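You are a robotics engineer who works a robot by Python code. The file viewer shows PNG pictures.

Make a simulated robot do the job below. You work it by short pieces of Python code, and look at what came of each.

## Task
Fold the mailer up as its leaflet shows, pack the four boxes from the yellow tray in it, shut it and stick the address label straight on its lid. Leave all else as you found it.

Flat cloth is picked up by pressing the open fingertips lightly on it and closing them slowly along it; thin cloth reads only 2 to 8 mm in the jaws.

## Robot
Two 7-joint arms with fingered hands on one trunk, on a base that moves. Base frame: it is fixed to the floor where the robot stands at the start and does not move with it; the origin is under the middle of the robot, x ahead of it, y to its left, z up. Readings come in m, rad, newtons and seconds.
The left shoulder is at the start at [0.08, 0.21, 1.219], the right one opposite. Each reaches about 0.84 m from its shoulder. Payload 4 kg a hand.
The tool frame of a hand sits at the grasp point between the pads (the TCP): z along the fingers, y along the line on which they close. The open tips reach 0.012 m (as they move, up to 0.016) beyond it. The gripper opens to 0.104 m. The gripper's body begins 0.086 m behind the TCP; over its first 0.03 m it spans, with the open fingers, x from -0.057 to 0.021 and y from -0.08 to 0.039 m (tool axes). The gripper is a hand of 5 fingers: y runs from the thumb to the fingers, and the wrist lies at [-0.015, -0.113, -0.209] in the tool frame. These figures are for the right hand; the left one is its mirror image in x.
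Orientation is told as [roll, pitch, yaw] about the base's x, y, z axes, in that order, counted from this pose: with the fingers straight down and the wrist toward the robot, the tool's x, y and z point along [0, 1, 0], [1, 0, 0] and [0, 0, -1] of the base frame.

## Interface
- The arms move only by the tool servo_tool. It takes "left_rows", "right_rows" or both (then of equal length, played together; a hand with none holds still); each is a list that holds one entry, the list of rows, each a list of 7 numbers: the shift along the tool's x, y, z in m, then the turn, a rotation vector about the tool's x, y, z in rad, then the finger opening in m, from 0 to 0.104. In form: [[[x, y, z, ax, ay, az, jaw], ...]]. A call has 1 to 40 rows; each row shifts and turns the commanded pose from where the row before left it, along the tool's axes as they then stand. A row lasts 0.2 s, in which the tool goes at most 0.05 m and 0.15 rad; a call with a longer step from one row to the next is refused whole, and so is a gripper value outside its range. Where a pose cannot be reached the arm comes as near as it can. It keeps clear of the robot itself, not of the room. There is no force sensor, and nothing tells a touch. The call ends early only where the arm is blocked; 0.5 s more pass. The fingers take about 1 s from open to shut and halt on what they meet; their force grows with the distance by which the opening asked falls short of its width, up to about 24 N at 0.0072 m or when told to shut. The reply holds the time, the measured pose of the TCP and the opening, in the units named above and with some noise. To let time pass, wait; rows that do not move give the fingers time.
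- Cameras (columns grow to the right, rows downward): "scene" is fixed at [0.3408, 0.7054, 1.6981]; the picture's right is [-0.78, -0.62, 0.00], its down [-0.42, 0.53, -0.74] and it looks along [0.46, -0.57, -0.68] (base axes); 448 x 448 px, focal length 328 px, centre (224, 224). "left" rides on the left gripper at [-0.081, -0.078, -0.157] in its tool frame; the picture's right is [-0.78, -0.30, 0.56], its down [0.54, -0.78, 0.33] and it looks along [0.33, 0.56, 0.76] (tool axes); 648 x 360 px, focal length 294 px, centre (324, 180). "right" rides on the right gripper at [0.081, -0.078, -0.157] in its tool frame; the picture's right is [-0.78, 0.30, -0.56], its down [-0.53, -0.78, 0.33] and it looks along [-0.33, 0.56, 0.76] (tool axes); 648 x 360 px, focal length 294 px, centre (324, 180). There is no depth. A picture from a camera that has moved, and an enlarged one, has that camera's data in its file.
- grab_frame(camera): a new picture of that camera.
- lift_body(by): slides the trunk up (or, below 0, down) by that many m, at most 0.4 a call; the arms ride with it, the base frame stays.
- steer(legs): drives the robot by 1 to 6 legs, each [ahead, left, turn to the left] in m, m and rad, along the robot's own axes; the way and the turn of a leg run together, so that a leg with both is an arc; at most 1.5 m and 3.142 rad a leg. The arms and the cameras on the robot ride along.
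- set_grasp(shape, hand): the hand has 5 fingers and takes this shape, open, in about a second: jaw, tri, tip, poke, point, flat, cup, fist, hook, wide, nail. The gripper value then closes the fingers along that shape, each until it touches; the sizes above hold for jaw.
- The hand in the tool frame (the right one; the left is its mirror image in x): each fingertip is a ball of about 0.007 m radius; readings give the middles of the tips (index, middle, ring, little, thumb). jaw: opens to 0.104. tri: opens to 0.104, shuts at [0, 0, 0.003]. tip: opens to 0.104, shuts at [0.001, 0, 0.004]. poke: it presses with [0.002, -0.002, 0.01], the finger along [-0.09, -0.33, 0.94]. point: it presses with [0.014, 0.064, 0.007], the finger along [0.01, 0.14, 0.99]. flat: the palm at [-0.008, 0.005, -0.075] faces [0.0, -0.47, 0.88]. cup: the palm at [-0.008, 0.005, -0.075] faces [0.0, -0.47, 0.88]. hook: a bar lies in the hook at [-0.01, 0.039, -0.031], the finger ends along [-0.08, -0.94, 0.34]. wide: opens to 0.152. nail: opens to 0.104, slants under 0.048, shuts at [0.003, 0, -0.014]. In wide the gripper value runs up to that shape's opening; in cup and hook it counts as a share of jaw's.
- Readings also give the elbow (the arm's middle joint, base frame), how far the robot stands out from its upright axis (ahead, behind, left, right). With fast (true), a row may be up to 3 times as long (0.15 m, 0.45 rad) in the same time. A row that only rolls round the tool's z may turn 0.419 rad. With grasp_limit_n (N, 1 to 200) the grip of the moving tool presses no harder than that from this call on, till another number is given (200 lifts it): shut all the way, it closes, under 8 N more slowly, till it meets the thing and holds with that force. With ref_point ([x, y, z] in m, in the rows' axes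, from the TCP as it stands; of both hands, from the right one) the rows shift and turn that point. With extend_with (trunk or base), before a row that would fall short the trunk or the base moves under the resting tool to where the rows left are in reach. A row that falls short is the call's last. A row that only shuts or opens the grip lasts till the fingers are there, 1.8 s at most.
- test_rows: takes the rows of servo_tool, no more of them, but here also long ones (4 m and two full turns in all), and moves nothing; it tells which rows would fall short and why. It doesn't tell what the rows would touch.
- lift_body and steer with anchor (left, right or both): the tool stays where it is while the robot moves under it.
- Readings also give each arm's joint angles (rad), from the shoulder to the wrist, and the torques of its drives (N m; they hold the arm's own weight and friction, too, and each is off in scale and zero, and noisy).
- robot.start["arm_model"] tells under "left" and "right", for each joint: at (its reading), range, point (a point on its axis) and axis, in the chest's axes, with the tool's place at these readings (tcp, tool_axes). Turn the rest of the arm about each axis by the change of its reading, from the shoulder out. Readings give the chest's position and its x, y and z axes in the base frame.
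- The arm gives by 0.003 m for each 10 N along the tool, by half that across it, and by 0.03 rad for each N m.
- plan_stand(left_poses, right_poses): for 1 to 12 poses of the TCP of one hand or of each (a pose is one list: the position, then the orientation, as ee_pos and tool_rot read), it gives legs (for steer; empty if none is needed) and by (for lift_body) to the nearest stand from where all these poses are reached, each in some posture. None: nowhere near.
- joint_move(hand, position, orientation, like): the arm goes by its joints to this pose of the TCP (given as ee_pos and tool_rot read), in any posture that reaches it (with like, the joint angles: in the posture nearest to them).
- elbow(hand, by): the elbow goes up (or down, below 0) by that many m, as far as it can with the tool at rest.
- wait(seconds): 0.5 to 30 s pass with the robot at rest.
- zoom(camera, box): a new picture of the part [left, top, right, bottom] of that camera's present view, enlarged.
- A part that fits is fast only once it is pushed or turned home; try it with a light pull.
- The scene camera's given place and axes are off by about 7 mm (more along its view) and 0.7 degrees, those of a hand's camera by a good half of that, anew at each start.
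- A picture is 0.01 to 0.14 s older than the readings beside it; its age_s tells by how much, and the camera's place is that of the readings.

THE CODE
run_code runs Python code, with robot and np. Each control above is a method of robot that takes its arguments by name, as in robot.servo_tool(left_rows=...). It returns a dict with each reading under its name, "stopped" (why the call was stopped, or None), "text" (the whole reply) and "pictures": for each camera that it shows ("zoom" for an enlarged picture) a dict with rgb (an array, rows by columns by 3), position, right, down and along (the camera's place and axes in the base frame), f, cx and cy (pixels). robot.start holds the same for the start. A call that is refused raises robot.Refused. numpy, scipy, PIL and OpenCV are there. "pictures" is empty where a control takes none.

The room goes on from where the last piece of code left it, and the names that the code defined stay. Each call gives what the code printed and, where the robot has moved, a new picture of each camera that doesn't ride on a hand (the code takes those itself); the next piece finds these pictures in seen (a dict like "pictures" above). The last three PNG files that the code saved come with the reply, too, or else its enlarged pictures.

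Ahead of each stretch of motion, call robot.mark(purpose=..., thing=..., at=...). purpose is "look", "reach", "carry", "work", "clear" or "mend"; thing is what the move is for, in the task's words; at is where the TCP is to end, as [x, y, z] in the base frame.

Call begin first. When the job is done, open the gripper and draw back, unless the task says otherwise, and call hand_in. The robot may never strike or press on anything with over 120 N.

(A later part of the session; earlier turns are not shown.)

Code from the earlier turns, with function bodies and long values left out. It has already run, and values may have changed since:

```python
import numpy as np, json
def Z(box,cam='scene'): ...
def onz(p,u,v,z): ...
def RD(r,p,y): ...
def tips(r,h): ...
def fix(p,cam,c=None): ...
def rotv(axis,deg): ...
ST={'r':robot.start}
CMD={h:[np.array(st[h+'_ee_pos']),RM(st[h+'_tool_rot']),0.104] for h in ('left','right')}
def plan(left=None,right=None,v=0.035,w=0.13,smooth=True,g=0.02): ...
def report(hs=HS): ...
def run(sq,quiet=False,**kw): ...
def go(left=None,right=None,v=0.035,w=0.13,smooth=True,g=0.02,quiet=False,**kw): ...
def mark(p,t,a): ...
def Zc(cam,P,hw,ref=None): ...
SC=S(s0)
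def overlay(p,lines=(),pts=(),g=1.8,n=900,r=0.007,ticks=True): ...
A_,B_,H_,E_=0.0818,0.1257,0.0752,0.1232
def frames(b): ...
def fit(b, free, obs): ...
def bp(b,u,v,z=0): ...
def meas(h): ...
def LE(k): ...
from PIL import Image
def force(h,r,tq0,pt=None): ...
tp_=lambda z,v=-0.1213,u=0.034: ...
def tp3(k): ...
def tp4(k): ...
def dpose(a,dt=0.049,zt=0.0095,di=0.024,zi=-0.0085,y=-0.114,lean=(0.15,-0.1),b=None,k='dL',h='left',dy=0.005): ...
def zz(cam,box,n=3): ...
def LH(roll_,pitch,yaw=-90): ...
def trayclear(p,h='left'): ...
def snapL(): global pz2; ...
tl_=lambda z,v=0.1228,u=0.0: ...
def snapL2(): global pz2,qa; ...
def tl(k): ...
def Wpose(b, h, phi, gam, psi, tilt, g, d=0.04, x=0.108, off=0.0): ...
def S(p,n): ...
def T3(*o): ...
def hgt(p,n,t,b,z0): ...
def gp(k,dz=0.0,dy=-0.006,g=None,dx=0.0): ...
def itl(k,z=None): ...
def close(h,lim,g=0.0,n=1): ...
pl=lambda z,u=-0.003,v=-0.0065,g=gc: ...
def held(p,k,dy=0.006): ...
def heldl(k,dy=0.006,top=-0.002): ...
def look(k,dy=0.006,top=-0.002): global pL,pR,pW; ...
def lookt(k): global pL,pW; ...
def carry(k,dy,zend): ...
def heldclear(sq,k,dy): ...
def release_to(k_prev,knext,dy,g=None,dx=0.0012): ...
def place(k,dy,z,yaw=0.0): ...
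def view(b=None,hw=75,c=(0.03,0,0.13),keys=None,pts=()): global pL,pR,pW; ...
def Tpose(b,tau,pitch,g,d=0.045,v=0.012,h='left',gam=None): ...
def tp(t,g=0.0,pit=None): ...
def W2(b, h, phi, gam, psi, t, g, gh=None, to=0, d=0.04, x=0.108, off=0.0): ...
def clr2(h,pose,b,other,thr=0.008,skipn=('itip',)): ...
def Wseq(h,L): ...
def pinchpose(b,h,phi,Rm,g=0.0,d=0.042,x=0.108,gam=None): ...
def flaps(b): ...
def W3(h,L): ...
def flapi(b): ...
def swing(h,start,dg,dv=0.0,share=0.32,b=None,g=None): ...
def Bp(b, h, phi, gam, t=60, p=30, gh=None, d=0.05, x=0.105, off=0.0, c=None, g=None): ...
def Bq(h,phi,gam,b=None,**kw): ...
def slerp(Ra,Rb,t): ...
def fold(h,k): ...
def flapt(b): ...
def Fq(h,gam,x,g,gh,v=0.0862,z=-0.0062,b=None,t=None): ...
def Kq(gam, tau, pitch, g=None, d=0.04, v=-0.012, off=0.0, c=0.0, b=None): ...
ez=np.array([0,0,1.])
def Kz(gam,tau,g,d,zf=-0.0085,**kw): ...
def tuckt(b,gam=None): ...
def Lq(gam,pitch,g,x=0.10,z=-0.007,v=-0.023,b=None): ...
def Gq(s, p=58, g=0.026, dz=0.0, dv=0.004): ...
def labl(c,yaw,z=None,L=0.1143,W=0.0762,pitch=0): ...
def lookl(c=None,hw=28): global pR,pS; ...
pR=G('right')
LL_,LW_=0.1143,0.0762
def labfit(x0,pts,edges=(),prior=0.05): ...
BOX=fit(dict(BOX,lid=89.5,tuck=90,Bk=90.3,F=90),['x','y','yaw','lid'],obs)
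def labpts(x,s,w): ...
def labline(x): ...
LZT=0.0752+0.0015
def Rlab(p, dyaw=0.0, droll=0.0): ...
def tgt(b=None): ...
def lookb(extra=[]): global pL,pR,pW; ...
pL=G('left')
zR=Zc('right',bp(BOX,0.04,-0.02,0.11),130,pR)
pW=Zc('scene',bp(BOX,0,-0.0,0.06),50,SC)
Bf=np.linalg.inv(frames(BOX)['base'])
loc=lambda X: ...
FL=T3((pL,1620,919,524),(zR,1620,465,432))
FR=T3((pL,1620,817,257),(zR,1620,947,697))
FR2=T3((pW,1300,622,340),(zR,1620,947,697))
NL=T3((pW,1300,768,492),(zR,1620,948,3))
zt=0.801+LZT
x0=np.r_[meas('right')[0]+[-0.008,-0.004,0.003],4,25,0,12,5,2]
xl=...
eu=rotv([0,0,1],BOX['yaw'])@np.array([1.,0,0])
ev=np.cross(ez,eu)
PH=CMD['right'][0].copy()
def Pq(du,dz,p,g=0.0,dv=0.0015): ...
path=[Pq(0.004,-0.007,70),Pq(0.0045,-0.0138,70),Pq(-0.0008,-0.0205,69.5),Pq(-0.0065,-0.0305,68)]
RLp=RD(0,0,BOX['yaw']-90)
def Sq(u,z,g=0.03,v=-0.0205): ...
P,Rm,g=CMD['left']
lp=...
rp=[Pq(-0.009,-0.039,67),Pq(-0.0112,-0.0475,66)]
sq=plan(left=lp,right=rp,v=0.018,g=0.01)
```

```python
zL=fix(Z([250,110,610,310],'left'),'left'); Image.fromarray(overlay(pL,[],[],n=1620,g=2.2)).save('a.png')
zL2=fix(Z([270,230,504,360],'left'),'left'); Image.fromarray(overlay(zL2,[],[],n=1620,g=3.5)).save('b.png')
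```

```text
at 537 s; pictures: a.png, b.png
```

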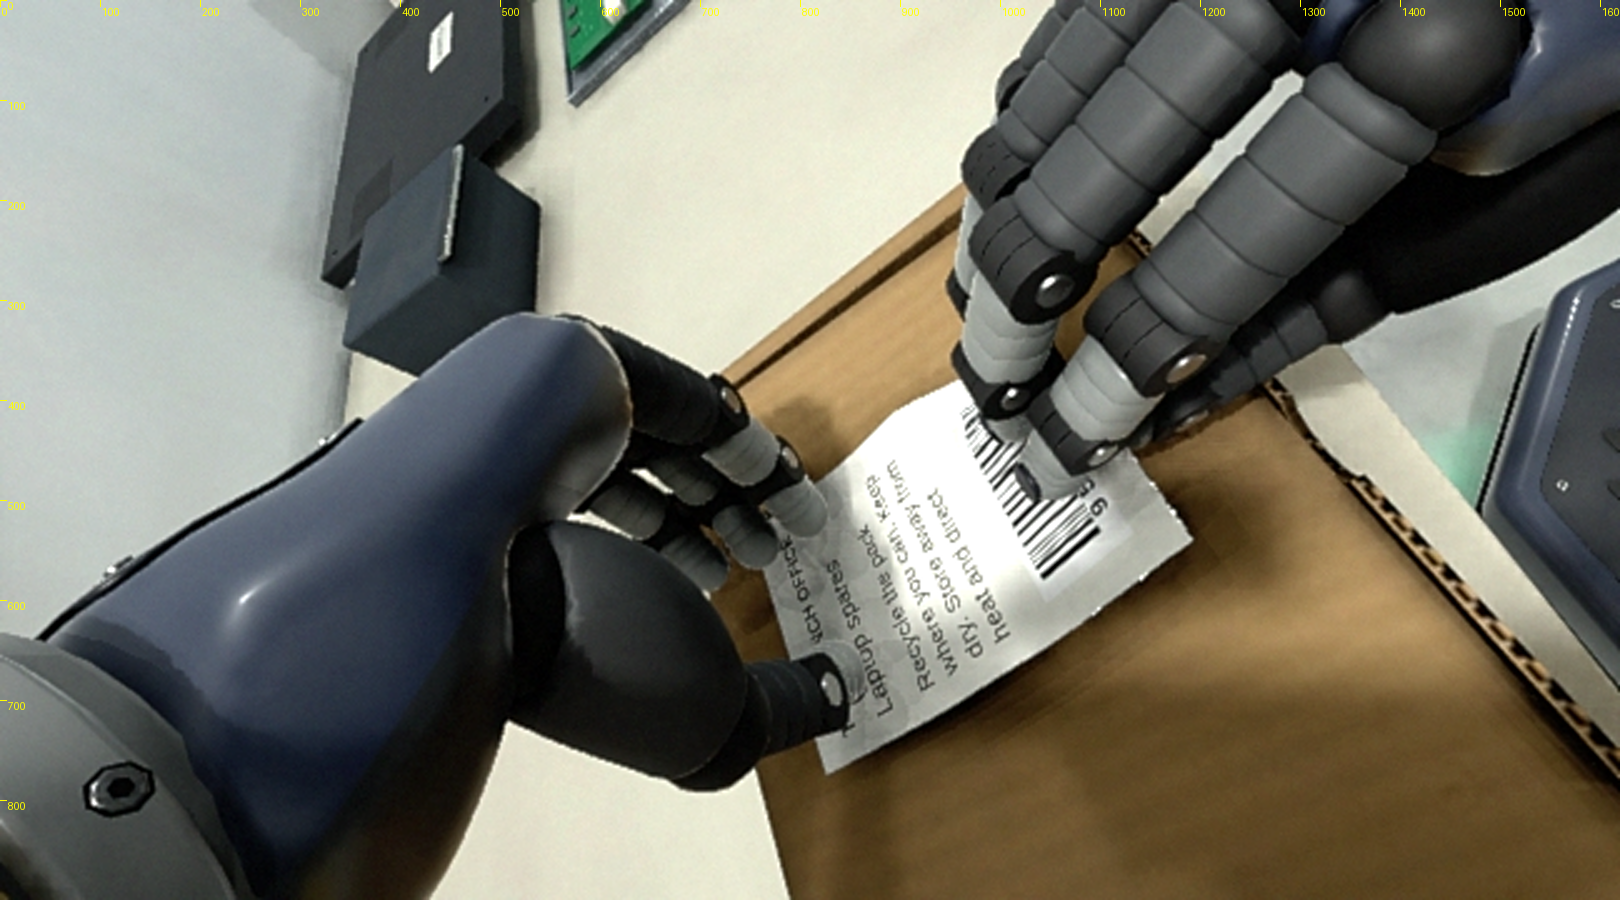

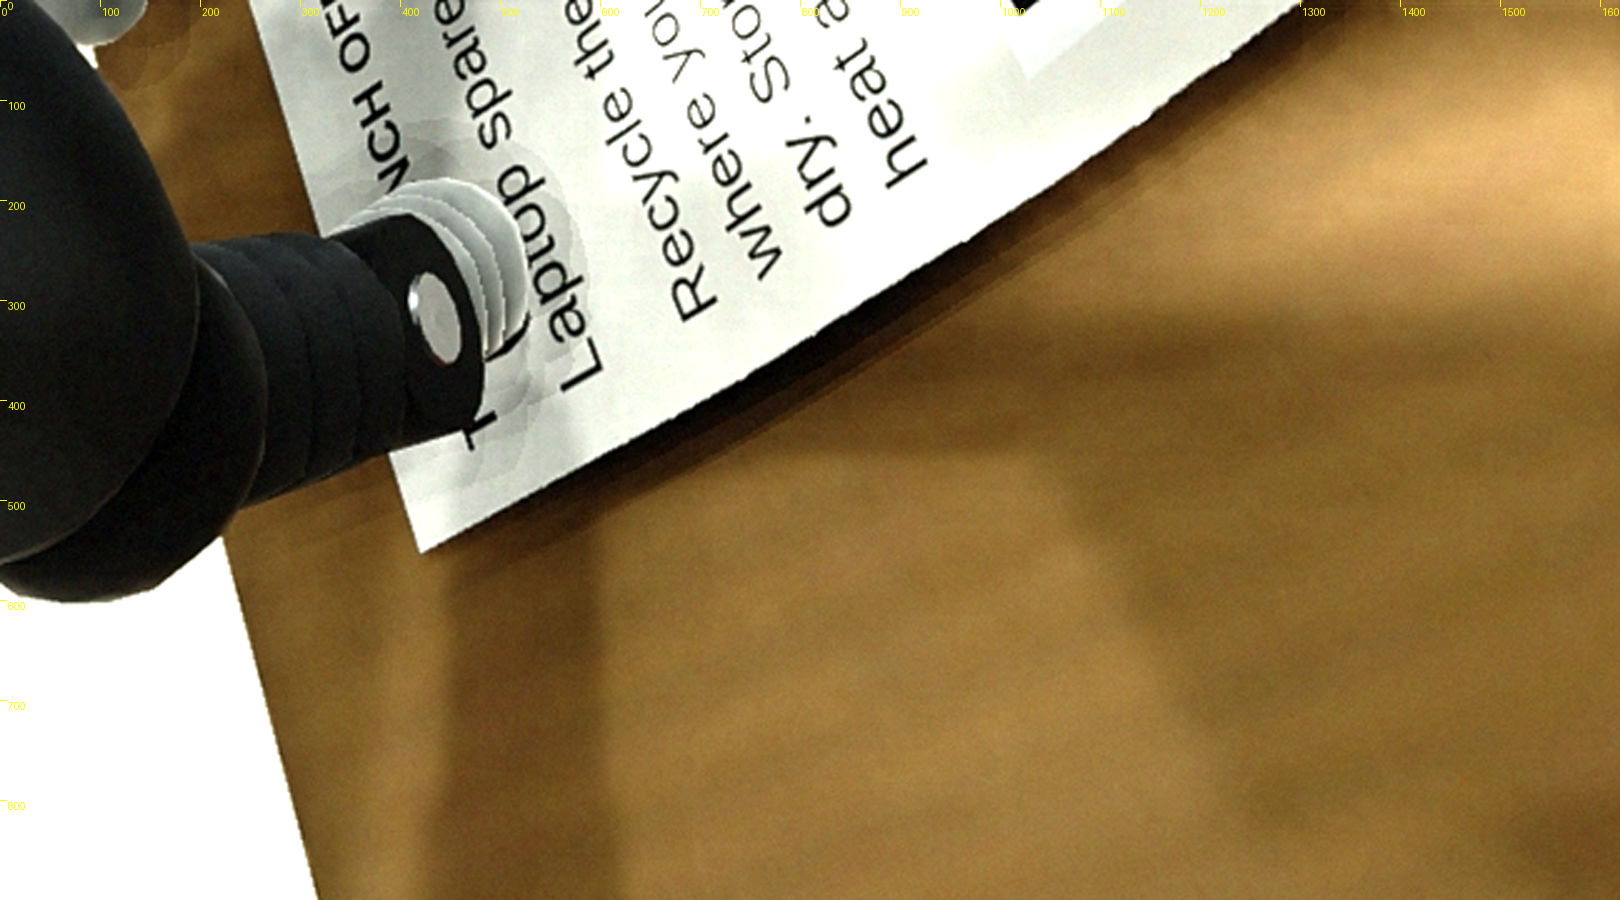

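```python
for p_,n,pts in ((zL2,1620,((421,552),(388,452),(318,230),(250,2),(222,538),(319,898))),(pL,1620,((826,774),(762,570),(756,768),(791,899),(1270,400),(1619,790),(742,386),(960,222)))):
    print([loc(onz(p_,u*S(p_,n),v*S(p_,n),zt))[:2].tolist() for u,v in pts])
```

```text
[[0.0622, 0.0177], [0.0624, 0.0078], [0.0624, -0.0161], [0.0619, -0.0438], [0.0845, 0.0075], [0.0842, 0.0412]]
[[0.0625, 0.0175], [0.0624, -0.0462], [0.0841, 0.0073], [0.084, 0.0412], [-0.0791, -0.0107], [-0.0791, 0.0758], [0.0472, -0.1151], [-0.0465, -0.1136]]
at 537 s; pictures: none, as the robot has not moved
```

```python
TQL=ST['r']['left_joint torques']
sq={'left':[list(Sq(0.040,z)) for z in (0.097,0.093,0.089,0.086,0.0845)],'right':[list(Pq(du,-0.0478,66)) for du in (-0.0127,-0.0137,-0.0137,-0.0137,-0.0137)]}
r=run(sq); print(force('left',r,TQL),[loc(t).tolist() for t in tips(r,'left')]); lookb()
```

```text
left P [0.8087 0.102  0.8892] err mm [-2.1 -1.8  3.7] rot err deg [ 0.   0.1 -0.2] gap 0.0283 q [-0.16  0.82 -0.16  1.03  0.71 -1.57 -1.11] tq [ 1.2 11.4  0.1  4.1  0.1  0.2 -0.1]
right P [0.73   0.1029 0.907 ] err mm [0.8 0.2 2.1] rot err deg [ 0.1 -0.5 -0. ] gap 0.0002 q [ 1.29  0.35 -2.39  1.58  1.38  1.06 -1.17] tq [ 0.1 -0.1  0.8  4.6 -0.7  0.8  0. ]
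(array([-0.8, -0.5,  4.7]), array([0.1013])) [[0.0321, -0.0442, 0.0843], [0.0491, -0.0436, 0.0843], [0.0657, -0.0444, 0.0868], [0.08, -0.0459, 0.1009], [0.0376, -0.0002, 0.0846]]
at 540 s; pictures: scene, a.png
```

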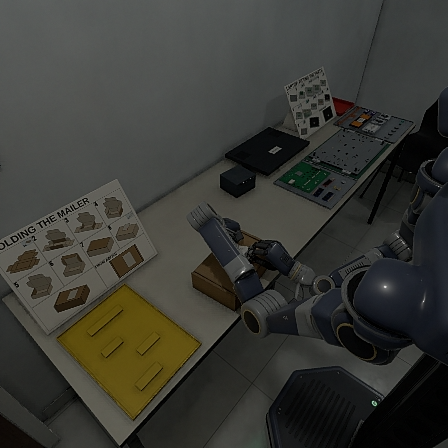

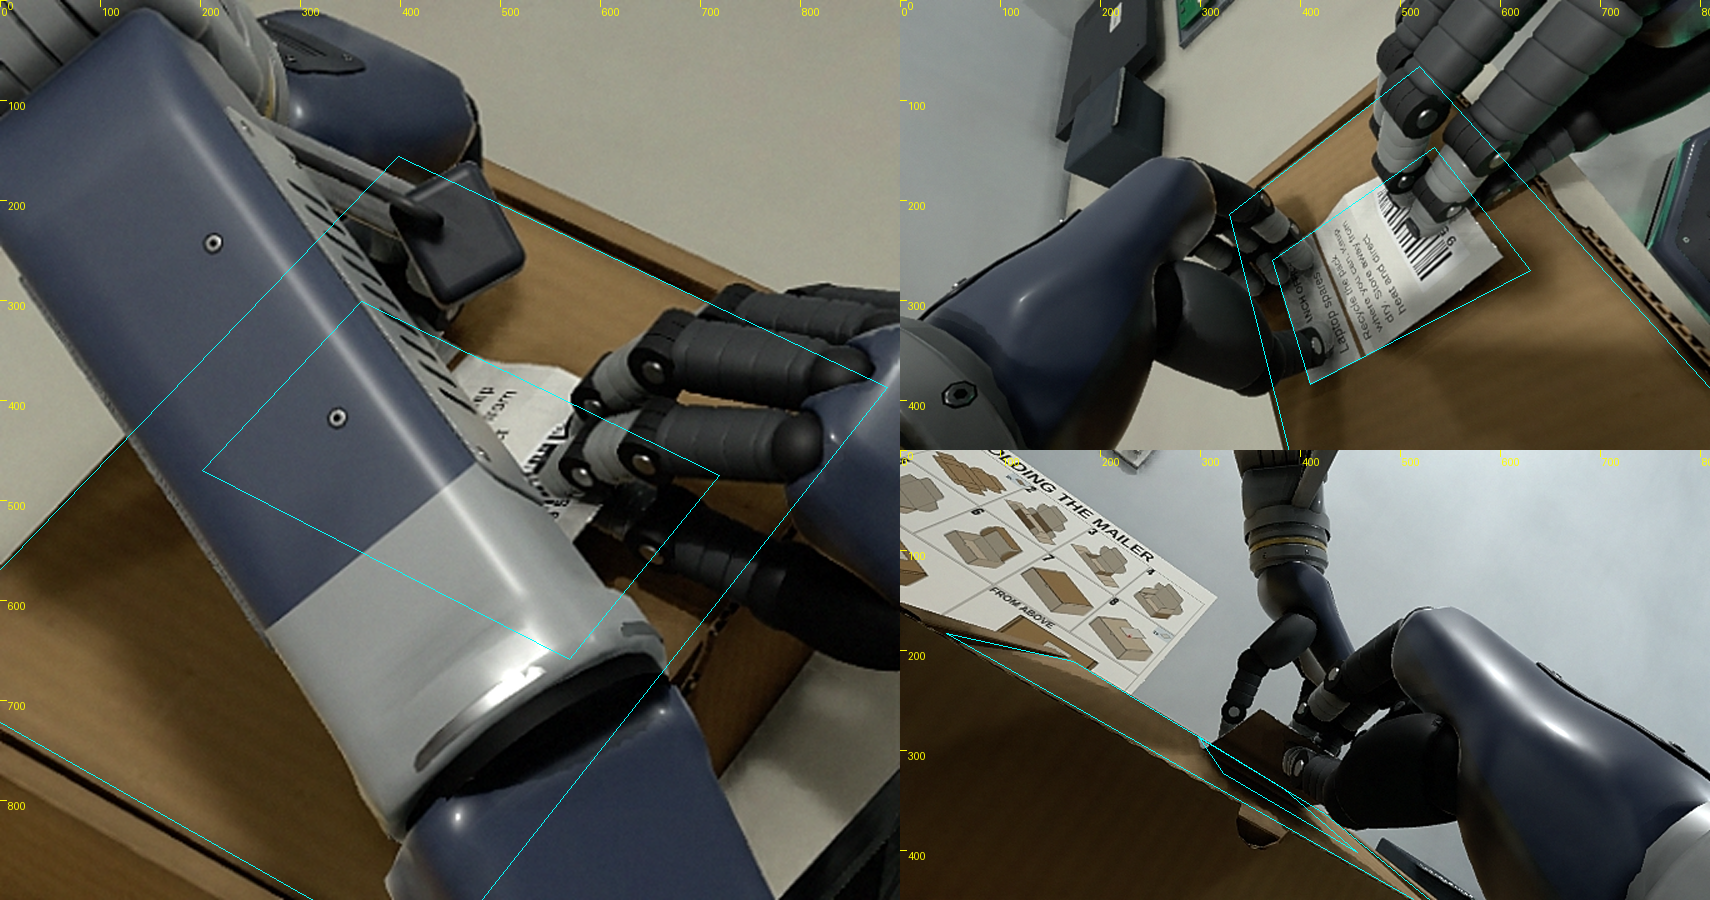

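```python
P,Rm,_=CMD['right']; yt=Rm[:,1]
rp1=[(P+0.002*yt,Rm,0.006),(P+0.005*yt-0.002*eu,Rm,0.013),(P+0.006*yt-0.012*eu,Rm,0.016),(P+0.007*yt-0.024*eu,Rm,0.018),(P+0.008*yt-0.036*eu+0.003*ez,Rm,0.02)]
for q in rp1: print(clr2('right',q,BOX,meas('left'),thr=0.006,skipn=()))
mark('clear','address label',rp1[-1][0]); r=run({'right':[list(q) for q in rp1]}); lookb()
```

```text
lid:tip_ 5 
 
F:tip_ 5 
 
 
right P [0.6972 0.1006 0.9155] err mm [ 0.7 -0.   0.3] rot err deg [ 0.1 -0.4 -0.1] gap 0.0201 q [ 1.22  0.44 -2.5   1.66  1.48  1.22 -1.24] tq [ 0.5  1.2  0.8  4.4 -0.7  0.7  0. ]
at 542 s; pictures: scene, a.png
```

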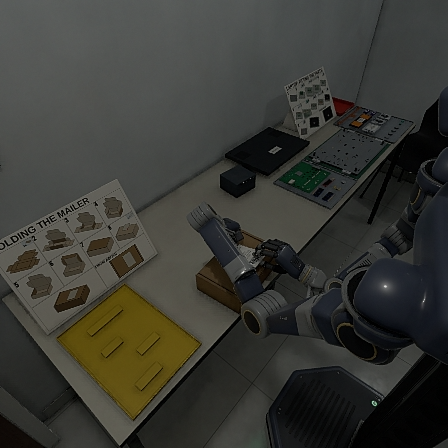

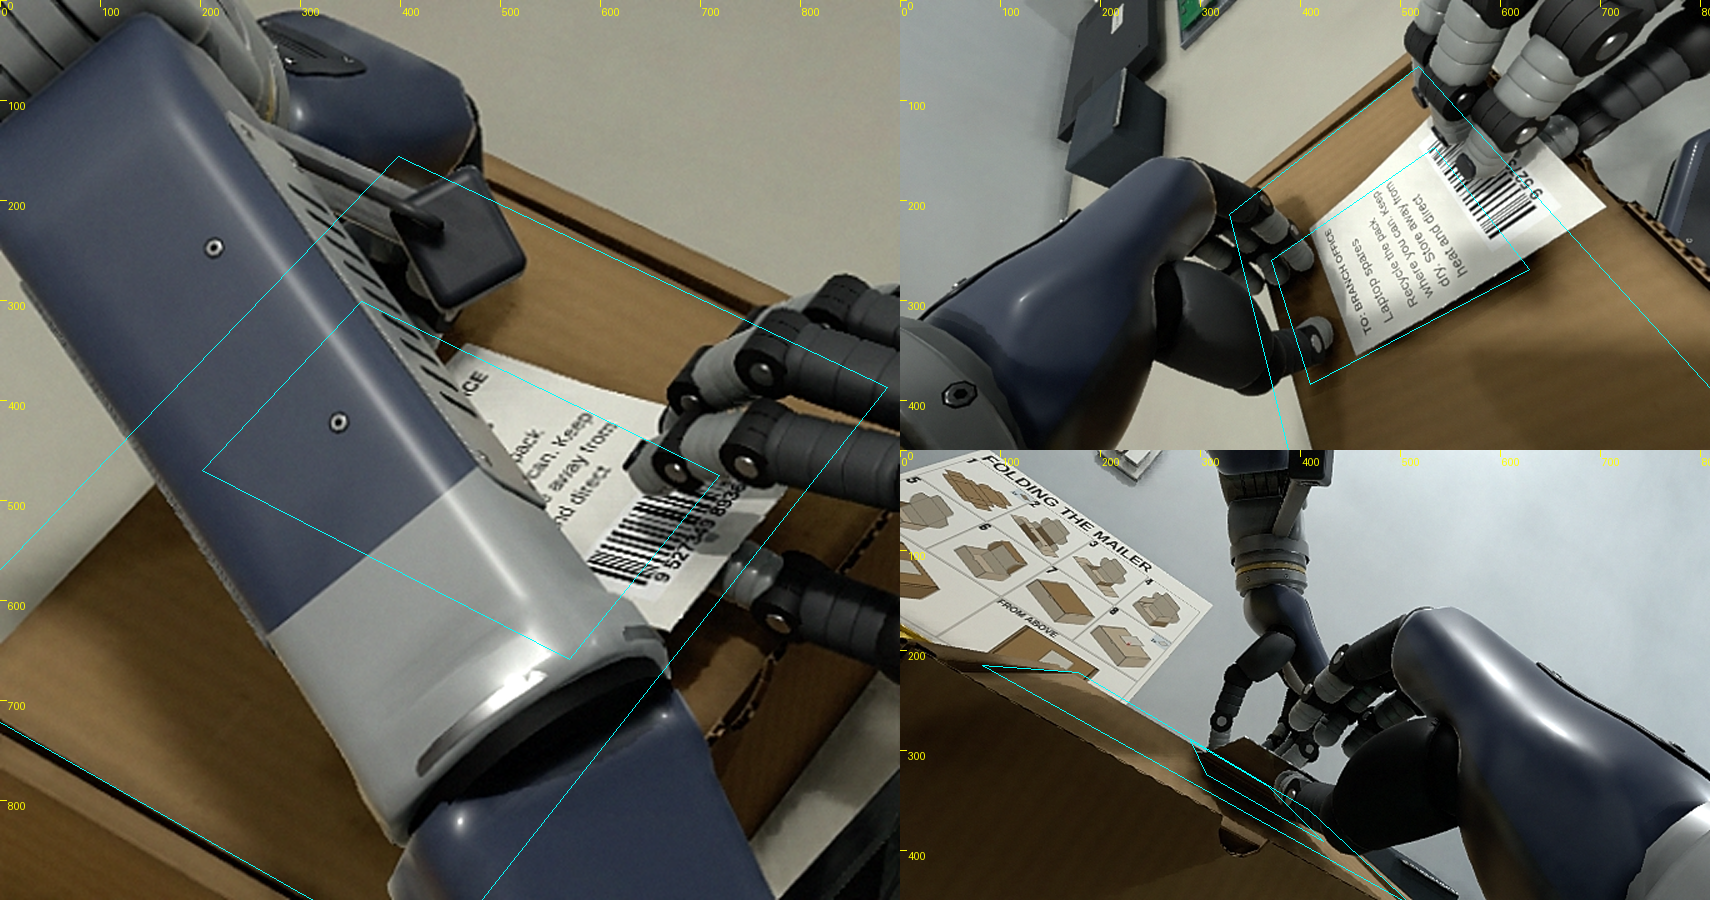

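```python
zR=Zc('right',meas('right')[0]+[0.03,0,-0.02],110,pR); pW=Zc('scene',bp(BOX,-0.01,-0.0,0.06),52,SC)
Image.fromarray(overlay(pL,[],[],n=1620,g=1.8)).save('a.png'); Image.fromarray(overlay(zR,[],[],n=1620,g=3.0)).save('b.png'); Image.fromarray(overlay(pW,[],[],n=1300,g=2.4)).save('c.png')
report(); print(tips(ST['r'],'right'),tips(ST['r'],'left'))
```

```text
left P [0.8088 0.1019 0.8891] err mm [-2.  -1.9  3.6] rot err deg [-0.3 -0.1 -0.1] gap 0.0296 q [-0.16  0.82 -0.16  1.03  0.72 -1.57 -1.12] tq [ 1.5 11.   0.1  4.1 -0.2  0.  -0.1]
right P [0.6972 0.1006 0.9155] err mm [ 0.7 -0.   0.3] rot err deg [ 0.1 -0.4 -0.1] gap 0.0201 q [ 1.22  0.44 -2.5   1.66  1.48  1.22 -1.24] tq [ 0.5  1.2  0.8  4.4 -0.7  0.7  0. ]
[[0.707  0.1087 0.9295]
 [0.709  0.0919 0.9302]
 [0.7075 0.0748 0.9315]
 [0.6987 0.058  0.9396]
 [0.6927 0.0992 0.898 ]] [[0.8049 0.0794 0.8853]
 [0.8218 0.0814 0.8853]
 [0.8384 0.0818 0.888 ]
 [0.8526 0.0815 0.9021]
 [0.8074 0.1231 0.8861]]
at 542 s; pictures: a.png, b.png, c.png
```

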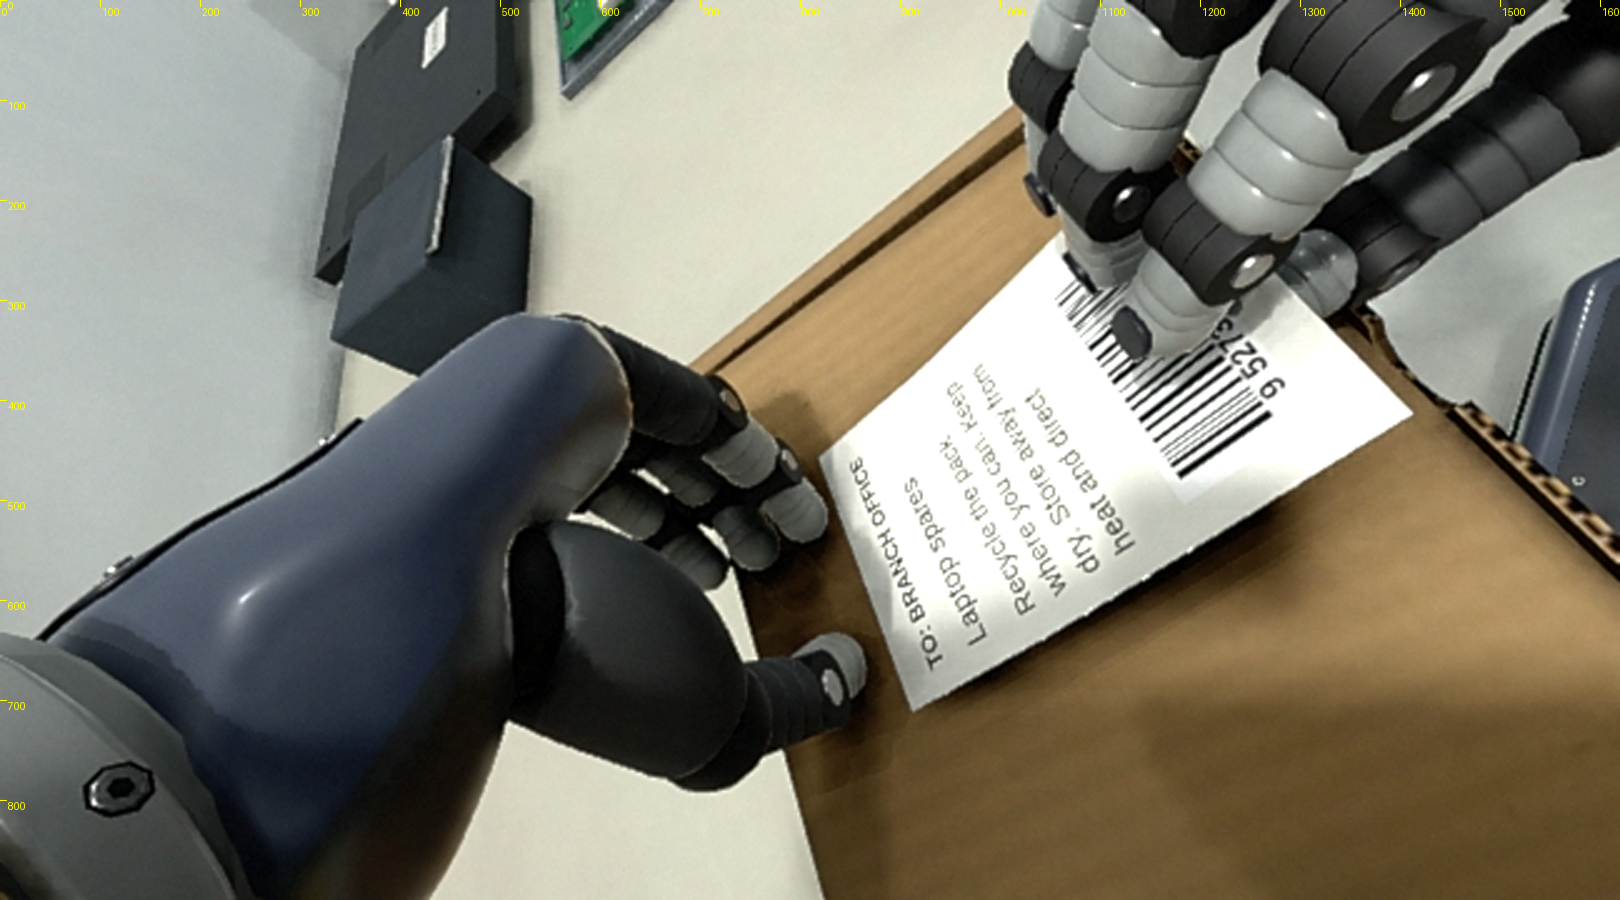

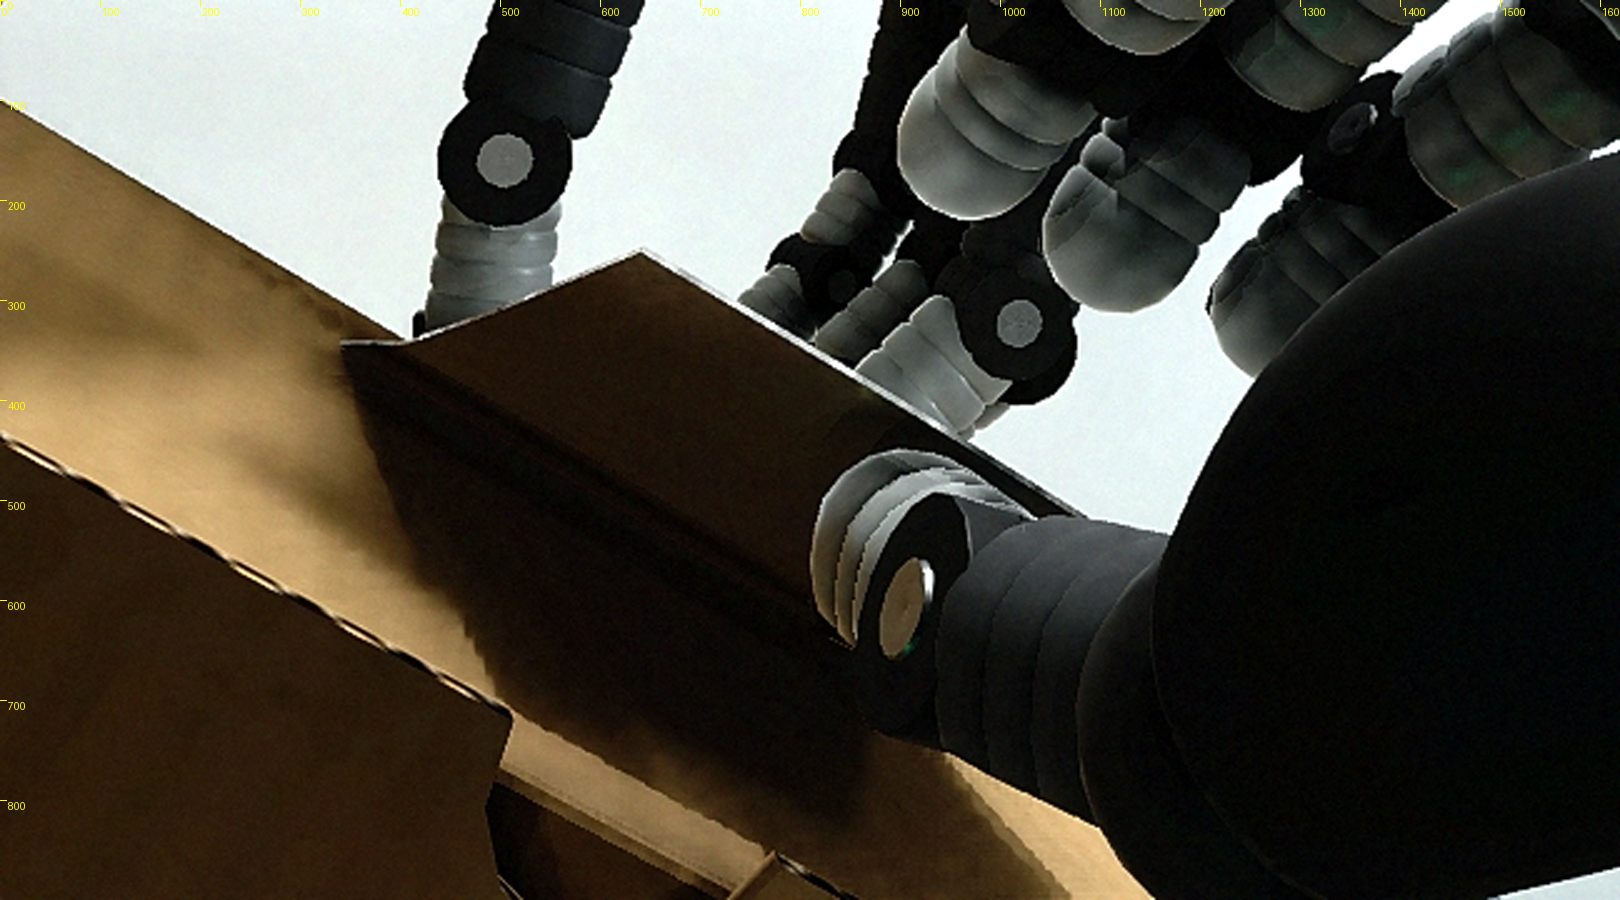

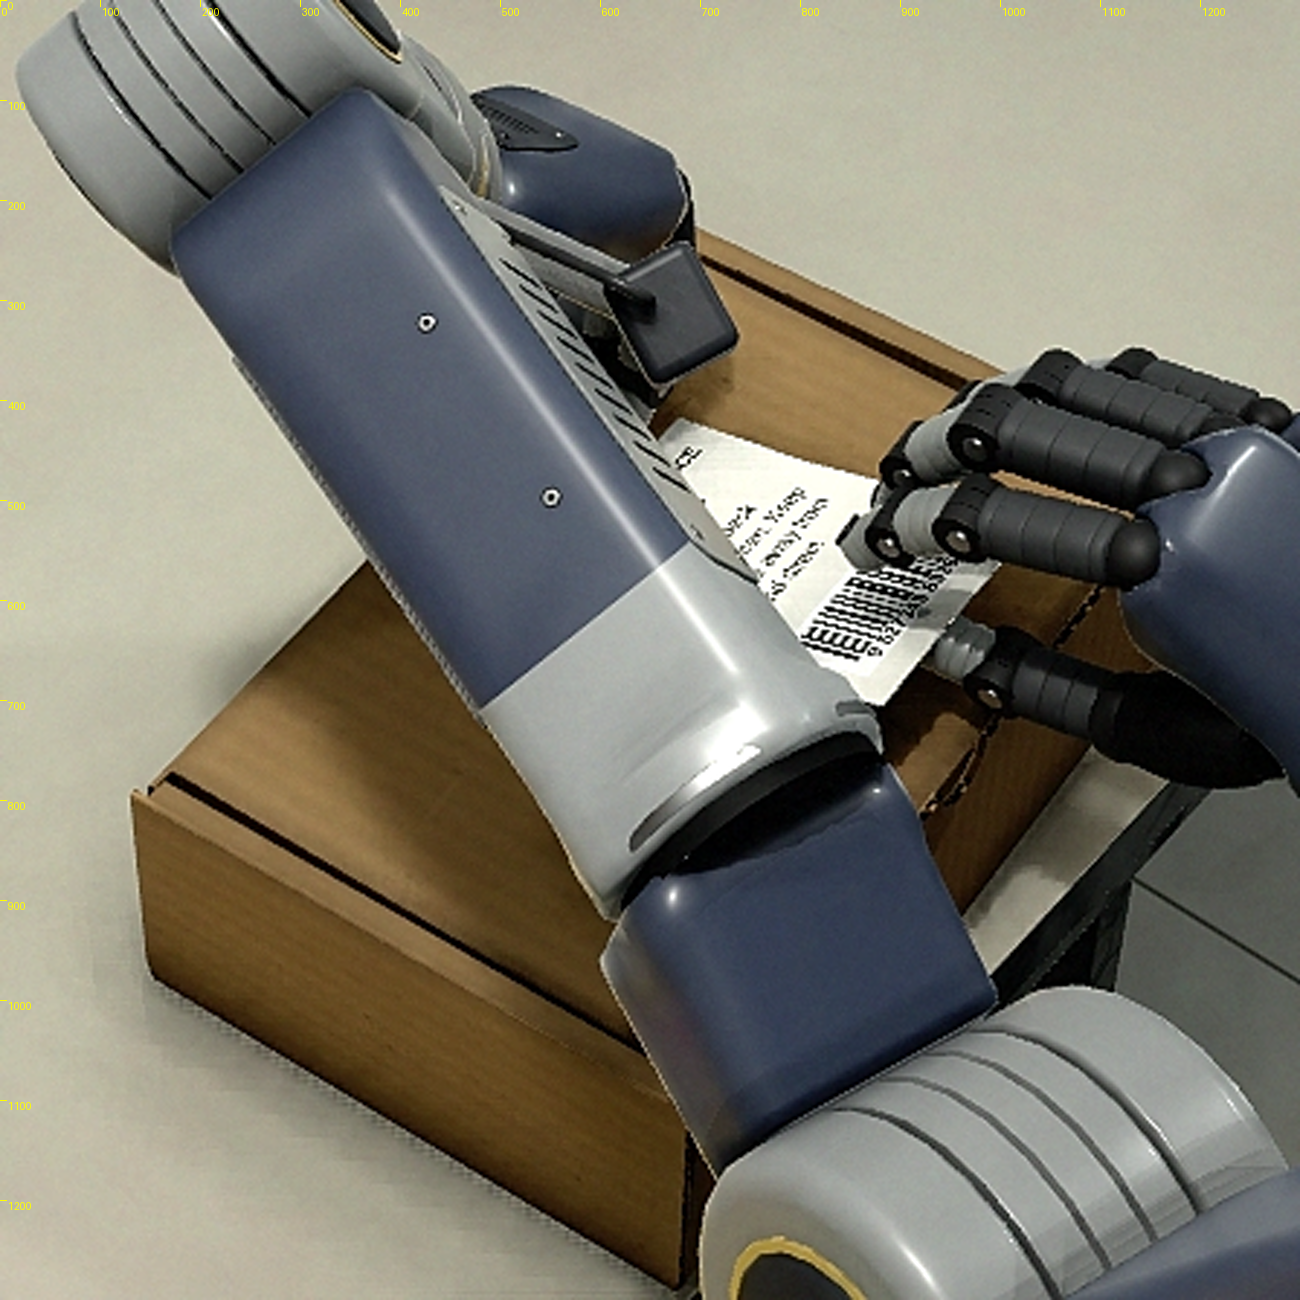

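```python
obs=[(pW,1300,153,977,'base',A_,B_),(pW,1300,682,1287,'base',-A_,B_),(pW,1300,134,792,'oL',0.0757,-0.0827),(pW,1300,172,772,'lid',0,0.1146)]
b1=fit(BOX,['x','y','yaw'],obs)
for p_,n,pts in ((pL,1620,((736,570),(783,752),(824,899),(1455,420),(1619,575),(712,376),(1022,145))),(pW,1300,((365,568),(172,772),(640,1050),(705,262),(955,388)))):
    print([loc(onz(p_,u*S(p_,n),v*S(p_,n),zt))[:2].tolist() for u,v in pts])
x0=np.r_[0.69,0.095,0.908,4,18,0,-3,-3,0]
xl=labfit(x0,[(zR,1620,645,250,0,1),(zR,1620,342,344,LL_,1),(pW,1300,884,706,0,1),(pW,1300,680,419,LL_,-1),(pL,1620,913,710,LL_,1),(pL,1620,819,458,LL_,-1),(pL,1620,1412,412,0,1)],[(zR,1620,900,400,(0,1),(0,-1)),(zR,1620,1080,514,(0,1),(0,-1)),(zR,1620,530,298,(0,1),(LL_/3,1)),(pL,1620,1285,282,(0,1),(0,-1)),(pL,1620,1055,236,(0,-1),(LL_/3,-1)),(pL,1620,1130,588,(LL_/3,1),(LL_*2/3,1))])
print([loc(labpts(xl,s,w*LW_/2)).tolist() for s,w in ((0,1),(0,-1),(LL_,1),(LL_,-1))],[loc(t).tolist() for t in tips(ST['r'],'right')])
```

```text
{'x': 0.7535, 'y': 0.1193, 'yaw': 4.2431} res mm [1.  0.5 1.  1.2]
[[0.065, -0.0452], [0.0667, 0.0096], [0.067, 0.0444], [-0.0967, 0.0148], [-0.0965, 0.0482], [0.052, -0.1175], [-0.0719, -0.1121]]
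[[0.0635, 0.0316], [0.0635, 0.1149], [-0.0795, 0.1188], [0.0516, -0.1179], [-0.0322, -0.1145]]
[ 0.686   0.0945  0.9048  2.9269 15.522  -2.0656 -1.0212 -2.2037  0.    ] res 1.83
[[-0.0846, 0.0177, 0.1025], [-0.0857, -0.0584, 0.1051], [0.0262, 0.0151, 0.0746], [0.0251, -0.061, 0.0773]] [[-0.063, -0.0078, 0.1285], [-0.0624, -0.0247, 0.1292], [-0.0652, -0.0417, 0.1305], [-0.0751, -0.0577, 0.1386], [-0.078, -0.0162, 0.097]]
at 542 s; pictures: none, as the robot has not moved
```

```python
B0=dict(BOX); BOX=dict(b1); Bf=np.linalg.inv(frames(BOX)['base'])
mark('mend','address label',CMD['right'][0]+0.012*eu)
r=close('right',10,0.0)
r=go(left=[Sq(0.042,0.101)],v=0.012,quiet=True)
print([loc(t).tolist() for t in tips(r,'right')]); lookb()
Image.fromarray(overlay(pL,[],[],n=1620,g=1.8)).save('b.png')
```

```text
gap 0.0013 [[0.005, 0.0018, 0.0036], [-0.0118, 0.0047, 0.0026], [-0.0276, 0.0, 0.0013], [-0.0428, 0.0023, -0.0128], [0.0002, -0.0092, 0.0023]] [ 0.0007 -0.0003  0.0002]
[[-0.0533, -0.0067, 0.1151], [-0.0533, -0.0253, 0.1153], [-0.0555, -0.0421, 0.1152], [-0.0677, -0.0573, 0.1223], [-0.0602, -0.0138, 0.1054]]
at 545 s; pictures: scene, a.png, b.png
```

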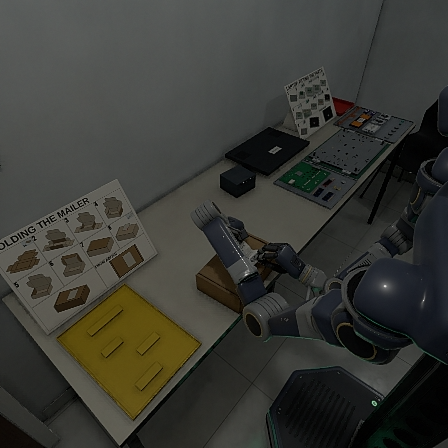

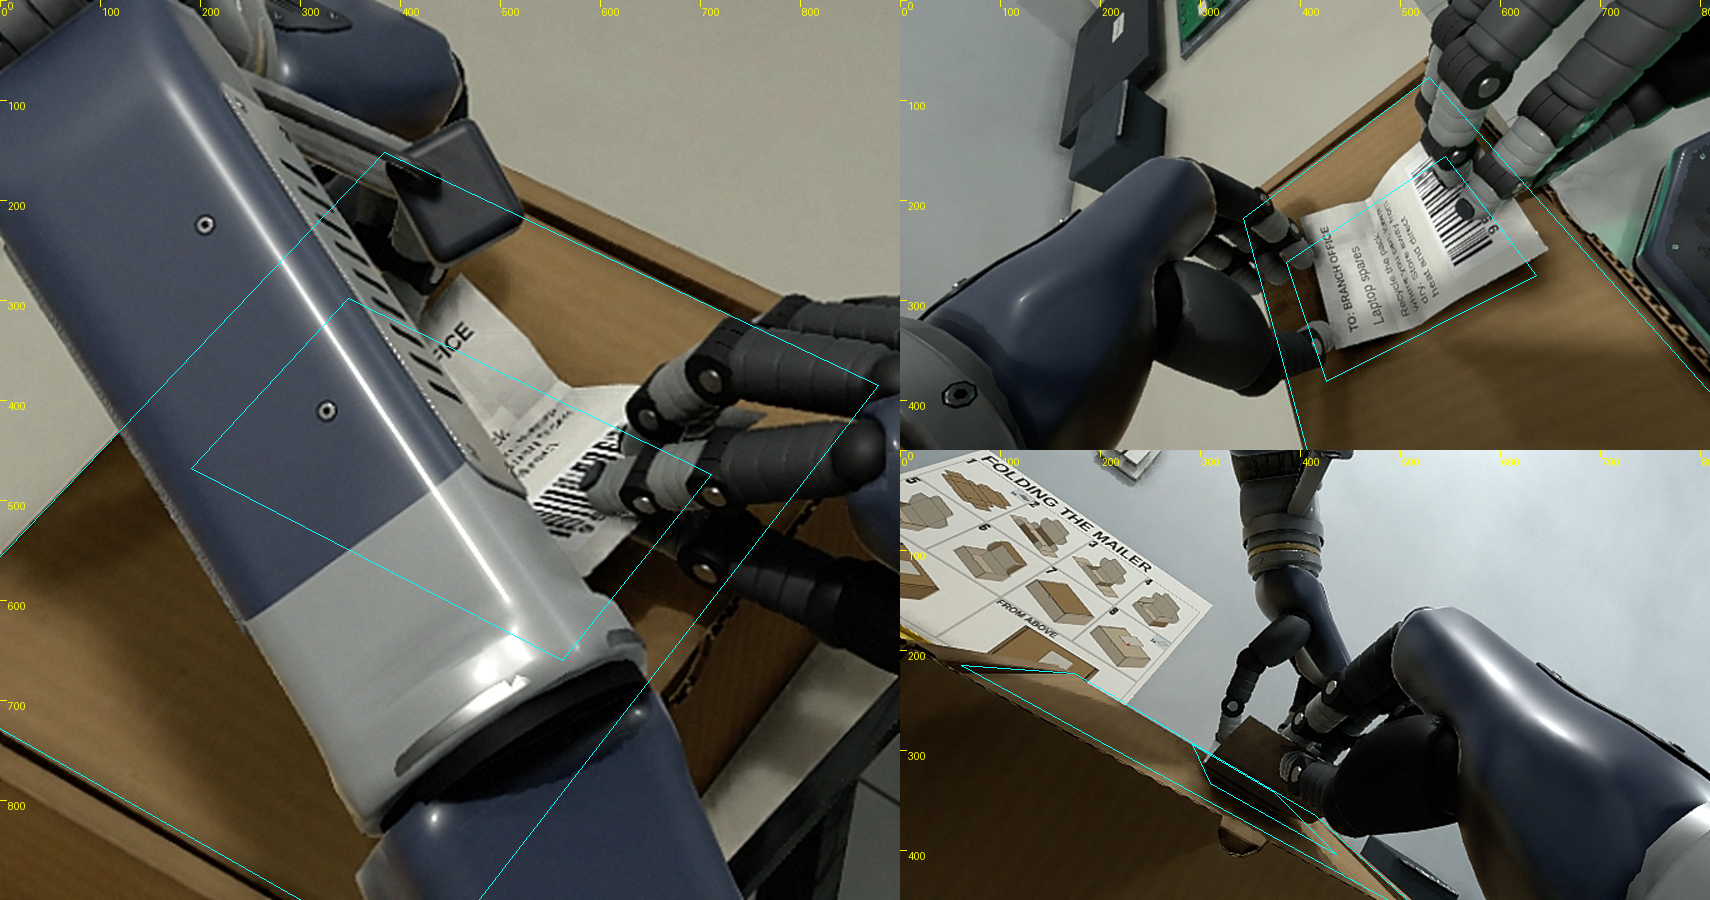

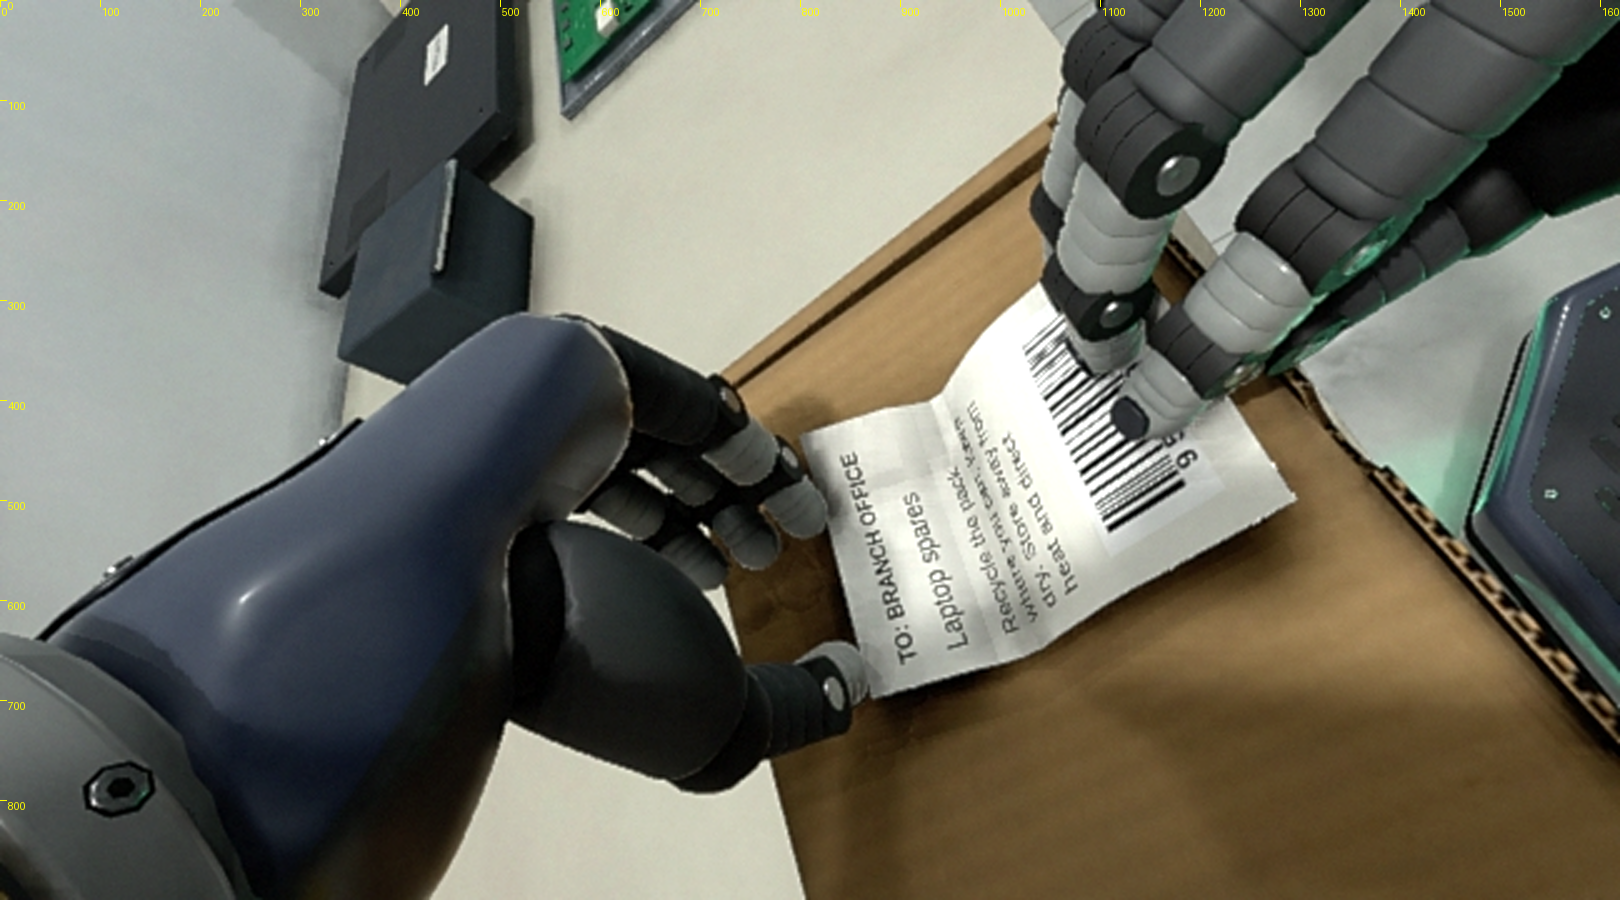

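```python
zR=Zc('right',meas('right')[0]+[0.05,0,-0.02],100,pR); zL=Zc('left',bp(BOX,0.03,-0.02,0.085),90,pL)
Image.fromarray(np.vstack([overlay(zR,[],[],n=1296,g=3.0),overlay(zL,[],[],n=1296,g=3.0)])).save('a.png')
print([loc(t).tolist() for t in tips(ST['r'],'left')])
```

```text
[[0.0365, -0.0429, 0.0973], [0.0527, -0.0423, 0.0973], [0.0701, -0.0424, 0.0996], [0.0843, -0.0438, 0.1136], [0.0422, 0.0026, 0.0976]]
at 545 s; pictures: a.png
```

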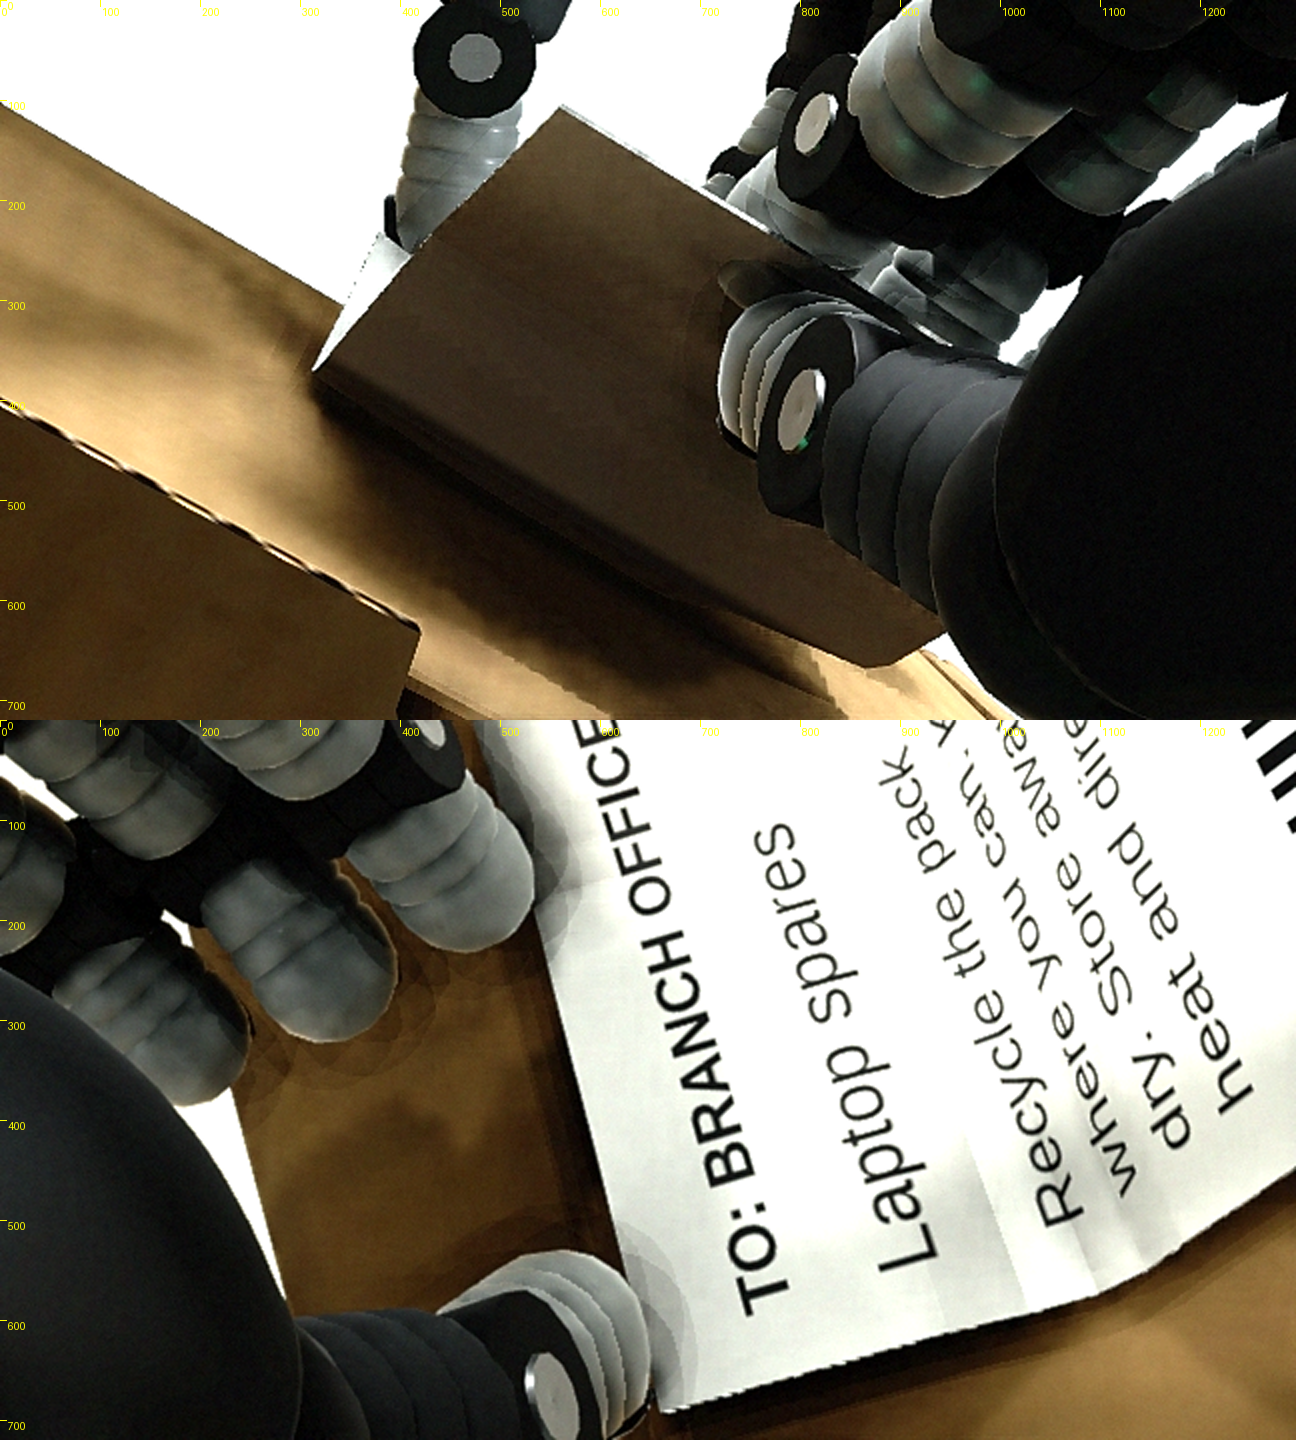

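```python
mark('mend','address label',Sq(0.066,0.112)[0])
r=go(left=[Sq(0.055,0.102),Sq(0.066,0.112)],v=0.008); lookb()
Image.fromarray(overlay(pL,[],[],n=1620,g=1.8)).save('b.png')
```

```text
left P [0.8182 0.1023 0.9129] err mm [-2.6 -1.5 -0.1] rot err deg [ 0.1  0.3 -0. ] gap 0.0295 q [-0.16  0.88 -0.15  1.    0.72 -1.61 -1.09] tq [ 1.1 13.3  0.6  6.   0.6  0.3 -0.1]
at 547 s; pictures: scene, a.png, b.png
```

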